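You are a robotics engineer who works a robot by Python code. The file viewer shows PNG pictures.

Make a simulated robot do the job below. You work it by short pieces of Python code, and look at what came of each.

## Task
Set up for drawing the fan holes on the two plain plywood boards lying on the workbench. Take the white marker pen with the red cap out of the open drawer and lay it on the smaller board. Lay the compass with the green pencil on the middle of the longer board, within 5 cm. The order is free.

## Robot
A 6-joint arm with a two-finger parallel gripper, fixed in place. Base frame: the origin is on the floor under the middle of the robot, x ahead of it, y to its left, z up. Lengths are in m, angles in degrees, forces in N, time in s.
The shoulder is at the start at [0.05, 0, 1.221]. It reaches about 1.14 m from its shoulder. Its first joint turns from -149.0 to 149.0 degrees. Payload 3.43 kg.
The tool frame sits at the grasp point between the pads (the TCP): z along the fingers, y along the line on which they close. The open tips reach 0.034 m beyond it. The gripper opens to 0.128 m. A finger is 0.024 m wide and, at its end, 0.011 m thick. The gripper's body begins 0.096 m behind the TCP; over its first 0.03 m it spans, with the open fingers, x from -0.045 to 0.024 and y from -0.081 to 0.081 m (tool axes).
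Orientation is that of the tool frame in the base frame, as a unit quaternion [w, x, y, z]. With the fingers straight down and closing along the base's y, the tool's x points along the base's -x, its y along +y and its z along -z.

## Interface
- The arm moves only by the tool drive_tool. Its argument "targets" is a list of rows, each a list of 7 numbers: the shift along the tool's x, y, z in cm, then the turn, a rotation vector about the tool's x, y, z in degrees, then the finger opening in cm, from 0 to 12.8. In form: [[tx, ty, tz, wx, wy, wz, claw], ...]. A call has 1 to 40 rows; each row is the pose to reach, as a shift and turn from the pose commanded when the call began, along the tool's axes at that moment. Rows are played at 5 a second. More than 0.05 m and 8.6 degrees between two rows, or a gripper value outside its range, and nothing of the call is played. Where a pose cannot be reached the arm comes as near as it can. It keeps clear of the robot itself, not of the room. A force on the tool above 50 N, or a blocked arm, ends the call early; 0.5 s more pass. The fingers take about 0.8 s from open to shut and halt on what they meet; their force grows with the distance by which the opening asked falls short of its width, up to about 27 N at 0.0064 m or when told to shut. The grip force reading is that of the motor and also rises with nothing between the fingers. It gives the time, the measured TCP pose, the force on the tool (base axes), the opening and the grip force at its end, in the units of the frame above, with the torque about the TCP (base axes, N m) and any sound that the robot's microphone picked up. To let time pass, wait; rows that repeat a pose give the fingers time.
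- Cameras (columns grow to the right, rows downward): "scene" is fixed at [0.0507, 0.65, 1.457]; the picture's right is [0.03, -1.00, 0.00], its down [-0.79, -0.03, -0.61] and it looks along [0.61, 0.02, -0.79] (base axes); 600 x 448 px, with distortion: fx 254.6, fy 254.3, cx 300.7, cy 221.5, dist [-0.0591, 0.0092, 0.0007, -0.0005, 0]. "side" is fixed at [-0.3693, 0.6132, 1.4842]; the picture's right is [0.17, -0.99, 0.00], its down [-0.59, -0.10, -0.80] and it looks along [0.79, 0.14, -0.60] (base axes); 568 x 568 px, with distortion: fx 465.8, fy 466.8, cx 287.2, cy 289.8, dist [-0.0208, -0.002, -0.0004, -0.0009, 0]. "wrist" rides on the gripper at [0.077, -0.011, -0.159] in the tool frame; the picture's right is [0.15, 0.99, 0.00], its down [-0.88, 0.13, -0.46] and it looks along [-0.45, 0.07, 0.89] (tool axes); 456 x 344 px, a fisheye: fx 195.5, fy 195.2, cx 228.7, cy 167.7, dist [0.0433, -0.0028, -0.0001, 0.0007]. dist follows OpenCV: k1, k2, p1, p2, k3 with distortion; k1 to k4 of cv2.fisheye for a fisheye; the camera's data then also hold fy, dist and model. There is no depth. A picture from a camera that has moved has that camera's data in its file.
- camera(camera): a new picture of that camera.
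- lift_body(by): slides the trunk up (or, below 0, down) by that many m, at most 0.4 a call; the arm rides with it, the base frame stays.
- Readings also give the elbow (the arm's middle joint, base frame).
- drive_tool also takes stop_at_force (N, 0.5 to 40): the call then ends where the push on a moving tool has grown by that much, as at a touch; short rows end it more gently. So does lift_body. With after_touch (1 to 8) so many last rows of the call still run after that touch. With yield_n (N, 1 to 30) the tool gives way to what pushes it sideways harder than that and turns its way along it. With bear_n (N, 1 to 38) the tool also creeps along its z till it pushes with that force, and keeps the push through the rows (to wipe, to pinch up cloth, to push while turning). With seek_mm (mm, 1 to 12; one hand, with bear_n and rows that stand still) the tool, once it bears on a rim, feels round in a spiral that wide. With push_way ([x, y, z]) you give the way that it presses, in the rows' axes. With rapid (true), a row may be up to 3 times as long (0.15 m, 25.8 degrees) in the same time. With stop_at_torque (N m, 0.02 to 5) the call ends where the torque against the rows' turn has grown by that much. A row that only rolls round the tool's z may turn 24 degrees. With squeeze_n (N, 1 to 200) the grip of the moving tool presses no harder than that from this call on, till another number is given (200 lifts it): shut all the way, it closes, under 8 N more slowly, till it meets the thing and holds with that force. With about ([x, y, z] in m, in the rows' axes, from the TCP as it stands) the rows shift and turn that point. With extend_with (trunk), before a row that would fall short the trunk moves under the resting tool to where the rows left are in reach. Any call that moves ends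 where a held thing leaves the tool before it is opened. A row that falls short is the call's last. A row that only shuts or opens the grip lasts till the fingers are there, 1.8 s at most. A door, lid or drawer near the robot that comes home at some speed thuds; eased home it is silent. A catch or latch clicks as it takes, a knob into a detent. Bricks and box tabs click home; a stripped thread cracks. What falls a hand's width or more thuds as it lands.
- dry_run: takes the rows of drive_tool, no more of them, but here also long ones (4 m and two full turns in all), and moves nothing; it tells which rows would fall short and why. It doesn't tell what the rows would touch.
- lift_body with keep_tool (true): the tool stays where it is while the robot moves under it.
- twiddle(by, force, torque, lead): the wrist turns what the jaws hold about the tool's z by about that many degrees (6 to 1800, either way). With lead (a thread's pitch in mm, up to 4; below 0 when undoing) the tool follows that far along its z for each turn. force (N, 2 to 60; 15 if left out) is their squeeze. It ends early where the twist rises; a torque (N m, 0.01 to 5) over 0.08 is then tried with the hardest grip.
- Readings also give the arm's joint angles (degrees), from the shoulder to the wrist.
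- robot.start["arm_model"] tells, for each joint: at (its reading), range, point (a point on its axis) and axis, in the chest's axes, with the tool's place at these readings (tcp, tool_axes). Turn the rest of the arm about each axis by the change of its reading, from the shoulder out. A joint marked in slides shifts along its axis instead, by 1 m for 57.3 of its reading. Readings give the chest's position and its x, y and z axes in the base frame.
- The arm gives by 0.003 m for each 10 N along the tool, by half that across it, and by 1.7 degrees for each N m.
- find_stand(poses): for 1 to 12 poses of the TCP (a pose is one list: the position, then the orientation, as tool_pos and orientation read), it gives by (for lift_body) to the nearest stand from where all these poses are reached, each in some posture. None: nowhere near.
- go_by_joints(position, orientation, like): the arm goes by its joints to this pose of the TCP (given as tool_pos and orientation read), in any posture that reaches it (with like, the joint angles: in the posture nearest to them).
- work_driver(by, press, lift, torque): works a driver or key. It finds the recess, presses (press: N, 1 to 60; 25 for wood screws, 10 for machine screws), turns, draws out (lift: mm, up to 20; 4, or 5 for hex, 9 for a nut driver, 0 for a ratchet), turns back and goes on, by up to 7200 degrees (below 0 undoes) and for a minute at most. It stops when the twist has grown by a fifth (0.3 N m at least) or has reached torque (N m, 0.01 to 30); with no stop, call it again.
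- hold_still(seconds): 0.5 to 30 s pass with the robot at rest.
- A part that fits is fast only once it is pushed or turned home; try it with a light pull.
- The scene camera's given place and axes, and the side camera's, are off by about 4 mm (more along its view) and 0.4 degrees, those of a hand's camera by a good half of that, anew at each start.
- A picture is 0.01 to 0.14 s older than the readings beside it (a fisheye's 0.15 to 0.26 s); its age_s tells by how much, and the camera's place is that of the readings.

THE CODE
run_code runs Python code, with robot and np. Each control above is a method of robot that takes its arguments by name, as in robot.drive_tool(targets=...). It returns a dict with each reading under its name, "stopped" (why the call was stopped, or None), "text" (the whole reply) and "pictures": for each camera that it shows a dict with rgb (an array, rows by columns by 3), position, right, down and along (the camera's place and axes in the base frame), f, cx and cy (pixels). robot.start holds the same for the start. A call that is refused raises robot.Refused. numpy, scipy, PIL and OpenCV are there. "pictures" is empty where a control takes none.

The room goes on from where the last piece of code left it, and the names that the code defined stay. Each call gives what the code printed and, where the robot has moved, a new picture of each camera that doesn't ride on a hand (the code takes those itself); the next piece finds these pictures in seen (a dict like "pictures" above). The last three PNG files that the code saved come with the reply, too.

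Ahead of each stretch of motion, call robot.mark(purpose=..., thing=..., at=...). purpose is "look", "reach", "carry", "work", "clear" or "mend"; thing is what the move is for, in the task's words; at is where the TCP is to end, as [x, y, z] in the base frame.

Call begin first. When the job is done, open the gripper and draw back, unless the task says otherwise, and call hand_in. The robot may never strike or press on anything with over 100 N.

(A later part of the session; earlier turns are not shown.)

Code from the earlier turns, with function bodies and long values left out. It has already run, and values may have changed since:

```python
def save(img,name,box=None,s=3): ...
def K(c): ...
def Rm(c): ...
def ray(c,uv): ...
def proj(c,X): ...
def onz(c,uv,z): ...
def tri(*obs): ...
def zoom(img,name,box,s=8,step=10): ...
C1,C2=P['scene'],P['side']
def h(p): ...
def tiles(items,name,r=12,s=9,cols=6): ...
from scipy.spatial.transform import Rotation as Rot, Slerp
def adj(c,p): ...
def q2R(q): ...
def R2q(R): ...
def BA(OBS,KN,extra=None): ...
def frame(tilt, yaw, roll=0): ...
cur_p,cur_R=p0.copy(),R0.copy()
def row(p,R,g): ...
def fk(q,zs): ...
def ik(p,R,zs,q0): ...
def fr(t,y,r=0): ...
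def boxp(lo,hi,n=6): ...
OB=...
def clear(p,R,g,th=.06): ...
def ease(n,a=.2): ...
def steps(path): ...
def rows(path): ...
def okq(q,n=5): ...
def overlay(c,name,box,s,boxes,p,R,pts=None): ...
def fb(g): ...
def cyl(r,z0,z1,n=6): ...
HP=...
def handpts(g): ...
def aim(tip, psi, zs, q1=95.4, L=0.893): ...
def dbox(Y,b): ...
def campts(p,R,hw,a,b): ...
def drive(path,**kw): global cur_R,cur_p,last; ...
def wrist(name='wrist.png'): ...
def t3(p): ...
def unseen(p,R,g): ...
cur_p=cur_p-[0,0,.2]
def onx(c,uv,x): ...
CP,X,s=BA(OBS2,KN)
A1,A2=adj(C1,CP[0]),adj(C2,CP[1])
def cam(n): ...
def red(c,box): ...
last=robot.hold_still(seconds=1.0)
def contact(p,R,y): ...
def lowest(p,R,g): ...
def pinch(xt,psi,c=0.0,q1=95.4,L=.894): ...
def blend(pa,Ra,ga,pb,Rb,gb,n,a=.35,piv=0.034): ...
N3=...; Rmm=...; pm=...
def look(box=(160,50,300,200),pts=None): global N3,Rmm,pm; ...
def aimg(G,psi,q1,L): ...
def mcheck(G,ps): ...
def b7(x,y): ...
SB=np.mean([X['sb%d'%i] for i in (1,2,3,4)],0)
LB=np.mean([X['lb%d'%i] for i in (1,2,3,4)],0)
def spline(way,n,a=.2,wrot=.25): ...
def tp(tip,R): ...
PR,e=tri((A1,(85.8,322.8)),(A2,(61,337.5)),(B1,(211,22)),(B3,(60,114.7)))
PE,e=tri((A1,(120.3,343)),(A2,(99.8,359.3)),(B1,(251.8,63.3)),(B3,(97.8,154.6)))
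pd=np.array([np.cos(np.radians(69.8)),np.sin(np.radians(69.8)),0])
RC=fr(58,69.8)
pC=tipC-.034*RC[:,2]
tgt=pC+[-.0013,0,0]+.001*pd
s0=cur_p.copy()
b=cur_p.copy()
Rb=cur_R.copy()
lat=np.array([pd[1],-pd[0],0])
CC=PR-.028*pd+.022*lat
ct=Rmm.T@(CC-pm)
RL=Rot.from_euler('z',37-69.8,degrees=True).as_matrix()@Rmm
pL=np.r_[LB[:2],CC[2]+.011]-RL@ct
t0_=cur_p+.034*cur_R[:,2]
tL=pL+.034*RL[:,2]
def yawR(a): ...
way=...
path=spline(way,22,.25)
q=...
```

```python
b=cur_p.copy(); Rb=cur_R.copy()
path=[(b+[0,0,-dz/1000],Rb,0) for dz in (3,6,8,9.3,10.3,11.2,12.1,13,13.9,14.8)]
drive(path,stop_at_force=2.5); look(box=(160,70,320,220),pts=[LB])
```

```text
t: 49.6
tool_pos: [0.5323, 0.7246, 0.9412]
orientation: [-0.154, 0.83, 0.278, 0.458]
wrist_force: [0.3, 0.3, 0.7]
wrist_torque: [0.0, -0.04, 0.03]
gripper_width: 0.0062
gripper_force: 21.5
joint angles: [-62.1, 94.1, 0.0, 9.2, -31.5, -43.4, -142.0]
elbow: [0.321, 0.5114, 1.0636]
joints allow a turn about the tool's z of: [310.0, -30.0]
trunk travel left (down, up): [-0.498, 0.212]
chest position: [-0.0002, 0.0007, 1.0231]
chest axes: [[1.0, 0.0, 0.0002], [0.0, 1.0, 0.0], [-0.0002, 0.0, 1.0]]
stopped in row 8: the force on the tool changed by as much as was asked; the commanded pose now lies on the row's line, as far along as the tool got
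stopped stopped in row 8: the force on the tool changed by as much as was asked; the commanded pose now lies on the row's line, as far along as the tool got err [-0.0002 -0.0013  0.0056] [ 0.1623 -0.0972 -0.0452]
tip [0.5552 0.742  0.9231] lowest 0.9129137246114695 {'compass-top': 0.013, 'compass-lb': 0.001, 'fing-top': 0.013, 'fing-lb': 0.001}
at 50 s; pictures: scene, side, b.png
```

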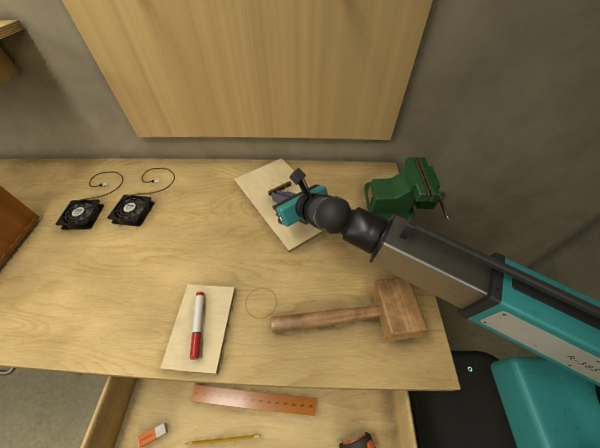

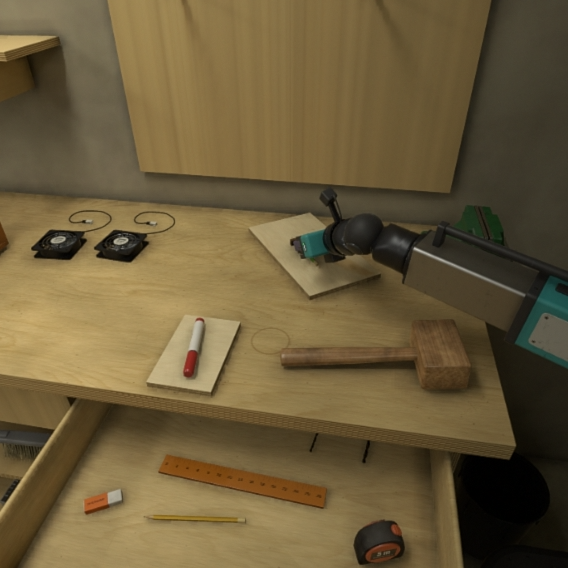

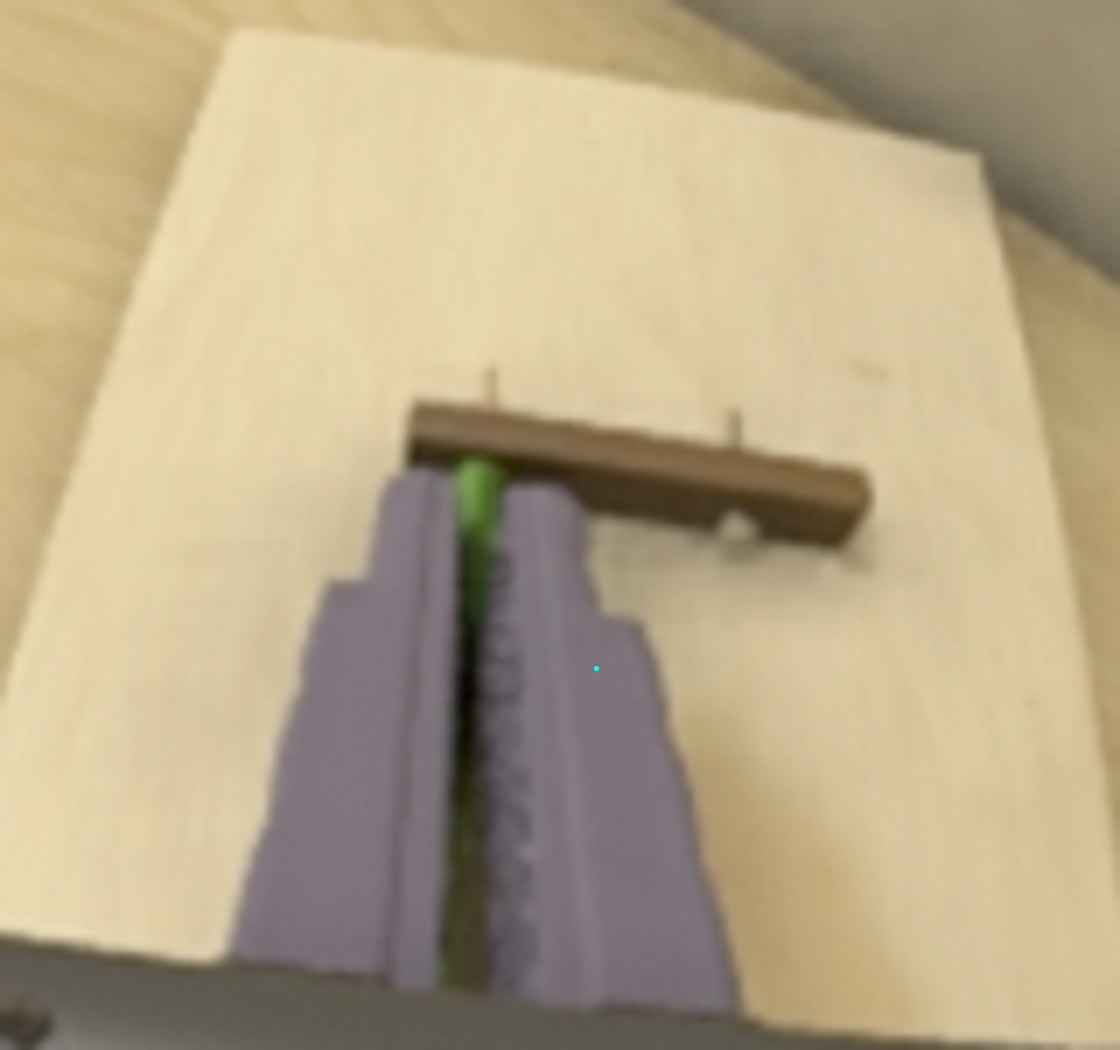

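```python
HP.pop('compass')
b=cur_p.copy(); Rb=cur_R.copy(); hd=np.array([np.cos(np.radians(37)),np.sin(np.radians(37)),0])
way=[(b+[0,0,.0006],Rb,2.8),(b-.012*hd+[0,0,.03],Rb,2.8),(b-.09*hd+[0,0,.15],Rb,8)]
path=[(b+[0,0,z],Rb,g) for z,g in [(0,1.5),(0,2.2),(.0003,2.8),(.0006,2.8)]]+spline(way,10,.35)
print([clear(p,R,g/100,.03) for p,R,g in path[4:]]); t=robot.dry_run(targets=rows(path))['text']; print(t,steps(path))
if t.startswith('every'):
    robot.mark(purpose='clear',thing='compass with the green pencil',at=[float(v) for v in path[-1][0]])
    drive(path); look(box=(140,60,340,220),pts=[LB])
    N1,N2=cam('scene'),cam('side'); overlay(N2,'a.png',(130,190,400,410),4,[],pm,Rmm,[LB,SB]+[X[k] for k in X if k[:2] in('sb','lb')])
    dif=np.abs(N2['rgb'].astype(float)*C2['rgb'][300:,:400].mean()/N2['rgb'][300:,:400].mean()-C2['rgb']).max(2); save(np.clip(dif*4,0,255).astype('uint8'),'c.png',s=2)
```

```text
[{'fing-top': 0.017, 'fing-lb': 0.005}, {'fing-top': 0.028, 'fing-lb': 0.016}, {}, {}, {}, {}, {}, {}, {}, {}]
every row is in reach (np.float64(0.02556464682357544), np.float64(4.5470823990375424e-15))
t: 53.0
tool_pos: [0.4611, 0.6706, 1.0891]
orientation: [-0.156, 0.829, 0.279, 0.459]
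wrist_force: [-0.2, -0.1, -0.4]
wrist_torque: [0.0, 0.01, 0.03]
gripper_width: 0.0783
gripper_force: 0.1
joint angles: [-65.8, 108.3, 0.0, 6.3, -28.7, -57.3, -147.3]
elbow: [0.2551, 0.4584, 1.1893]
joints allow a turn about the tool's z of: [320.0, -20.0]
trunk travel left (down, up): [-0.498, 0.212]
chest position: [-0.0002, 0.0008, 1.0231]
chest axes: [[1.0, 0.0, 0.0002], [0.0, 1.0, -0.0001], [-0.0002, 0.0001, 1.0]]
stopped None err [ 0.0007  0.0002 -0.0021] [ 0.1873 -0.1015  0.2143]
tip [0.484  0.6881 1.0711] lowest 1.060777075069568 {}
at 53 s; pictures: scene, side, b.png, a.png, c.png
```

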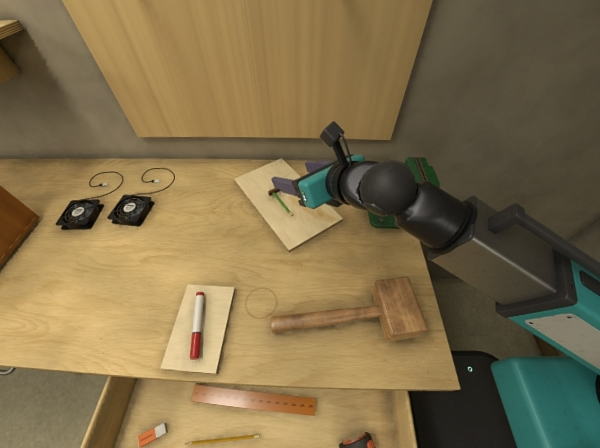

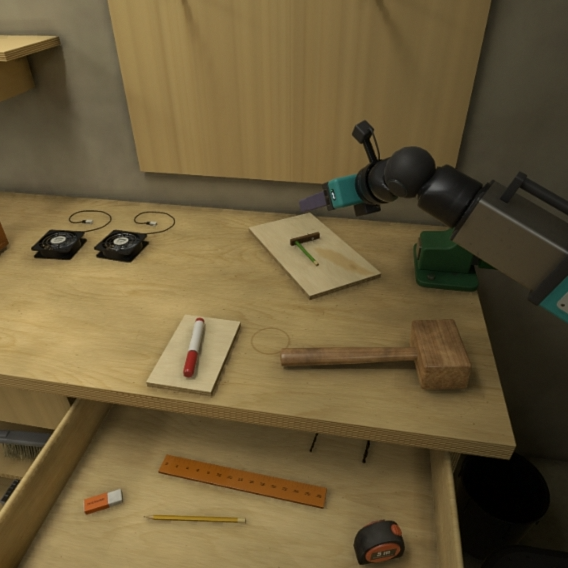

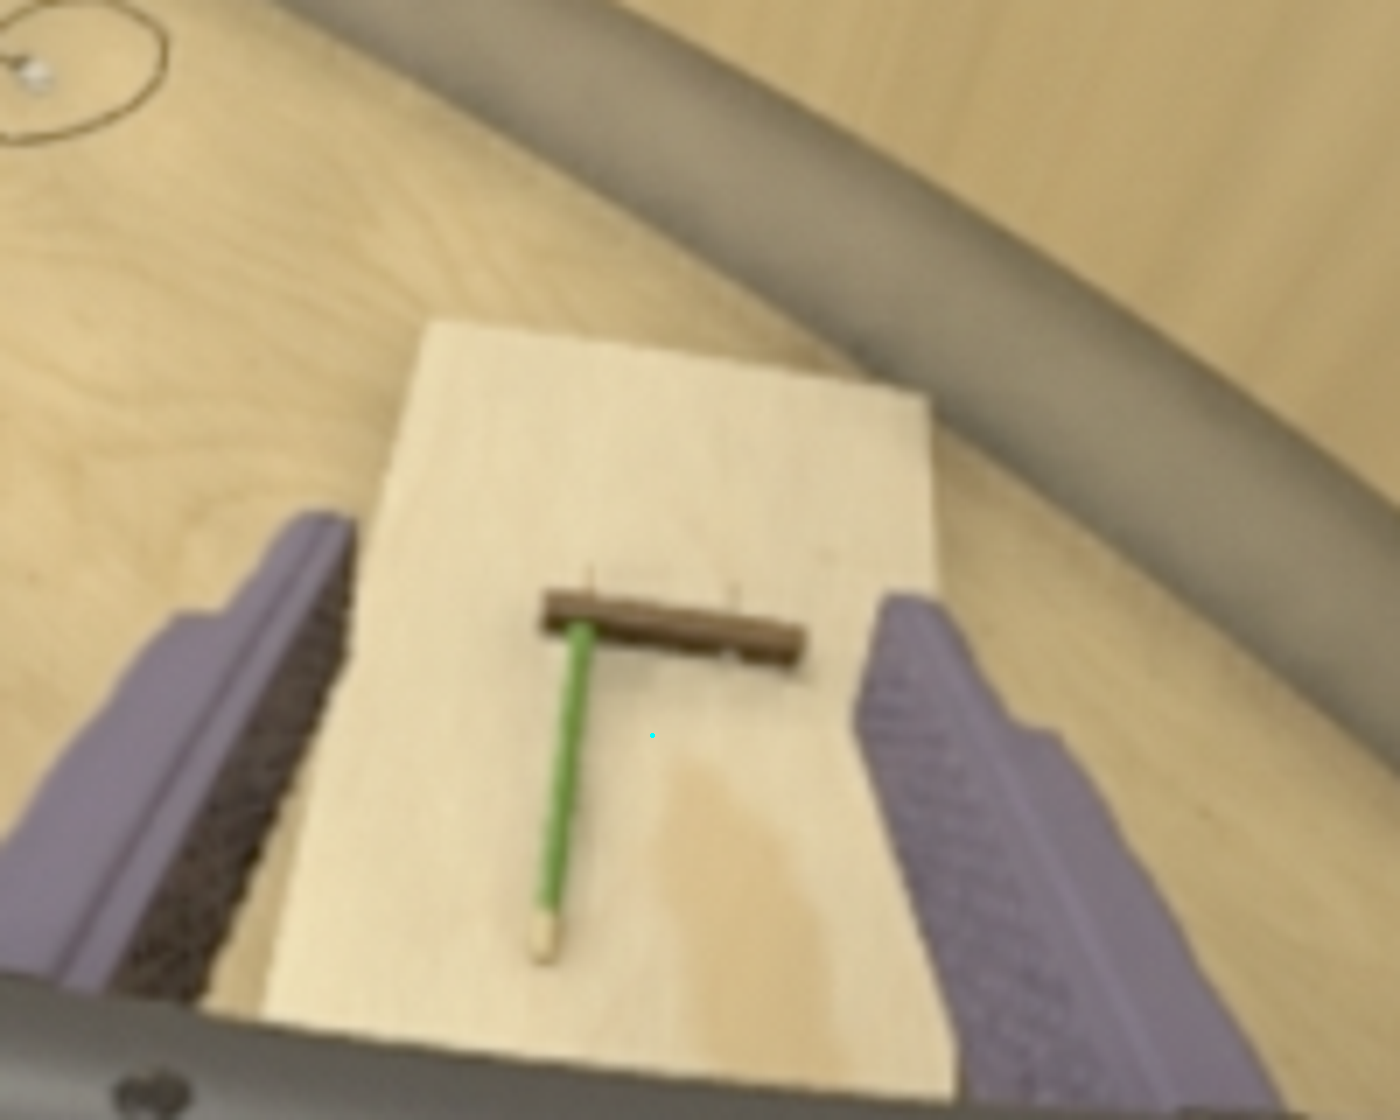

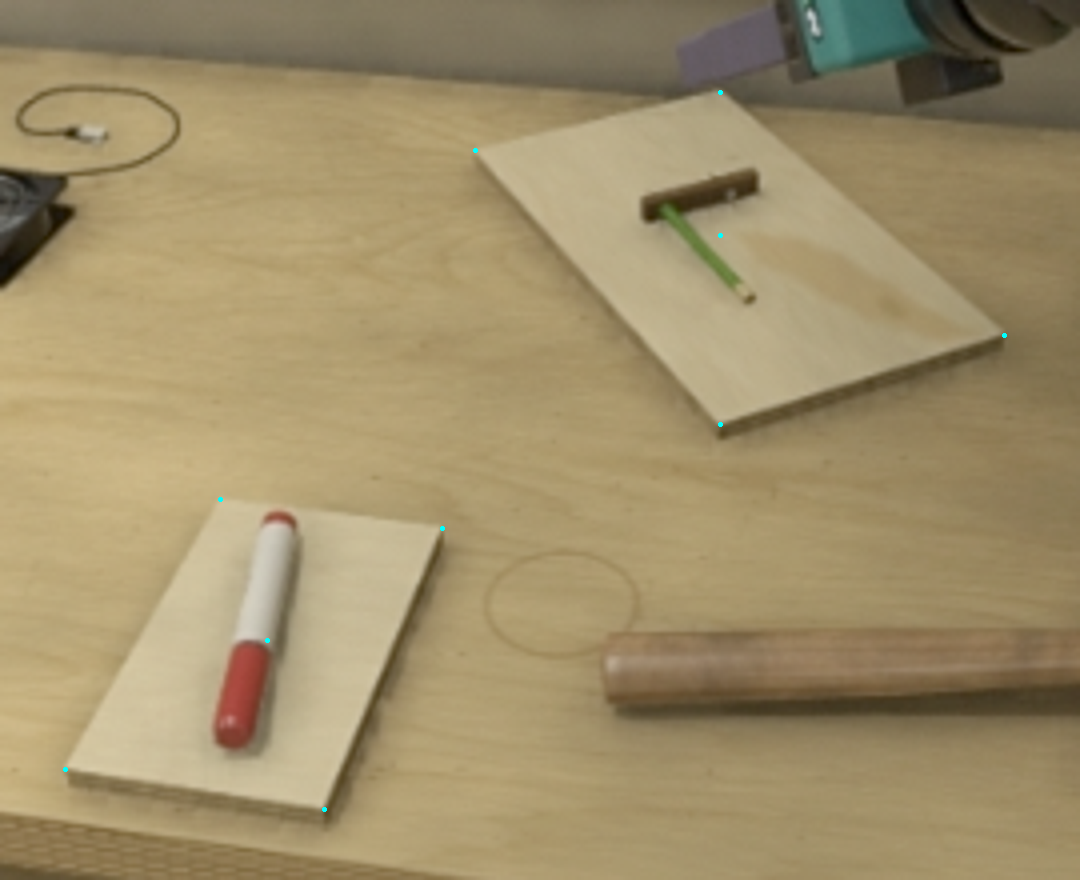

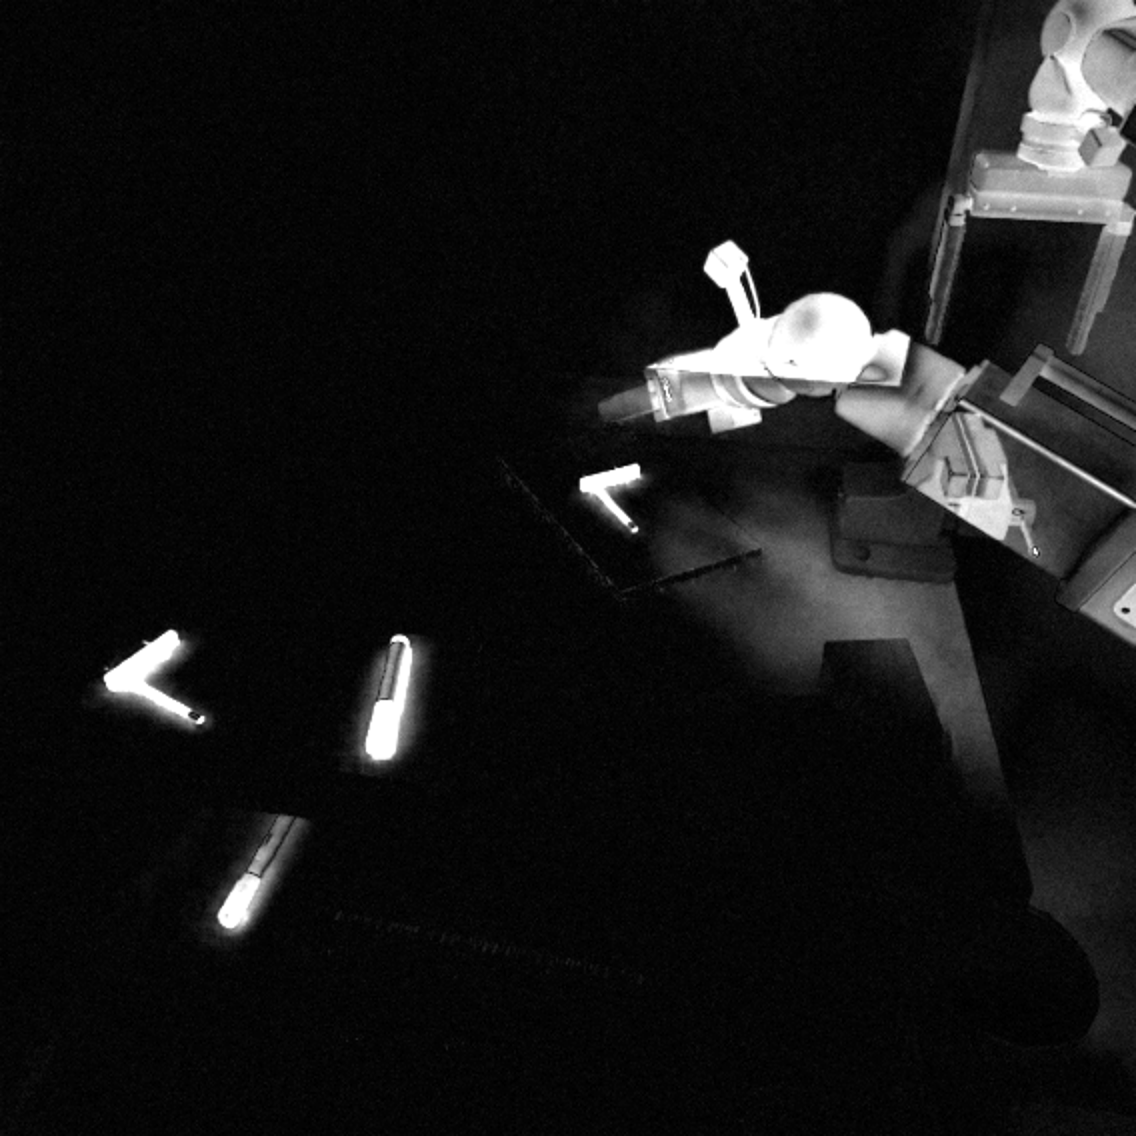

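```python
f=lambda x,y,z: onz(N3,(140+x/7-.5,60+y/7-.5),z)
root,end,ba,bb=f(582,625,.919),f(542,962,.915),f(543,610,.919),f(803,648,.919)
u=(root-end); u[2]=0; u/=np.linalg.norm(u); v=np.array([u[1],-u[0],0])
for n,p in {'pencil root':root,'bar middle':(ba+bb)/2,'pencil middle':(root+end)/2,'outline centre':root-.041*u+.027*v,'mass centre':.6*(ba+bb)/2+.4*(root+end)/2}.items(): print(n,round(float(np.linalg.norm((p-LB)[:2])),3))
g=lambda x,y: onz(N2,(130+x/4-.5,190+y/4-.5),.92)
print('marker ends',g(280,520),g(232,733),'board middle',SB)
```

```text
pencil root 0.038
bar middle 0.033
pencil middle 0.033
outline centre 0.012
mass centre 0.013
marker ends [0.2601 0.8869 0.92  ] [0.1269 0.8633 0.92  ] board middle [0.191  0.8707 0.9107]
at 53 s; pictures: none, as the robot has not moved
```

Request:
hand_in()

```text
Handed in.
```

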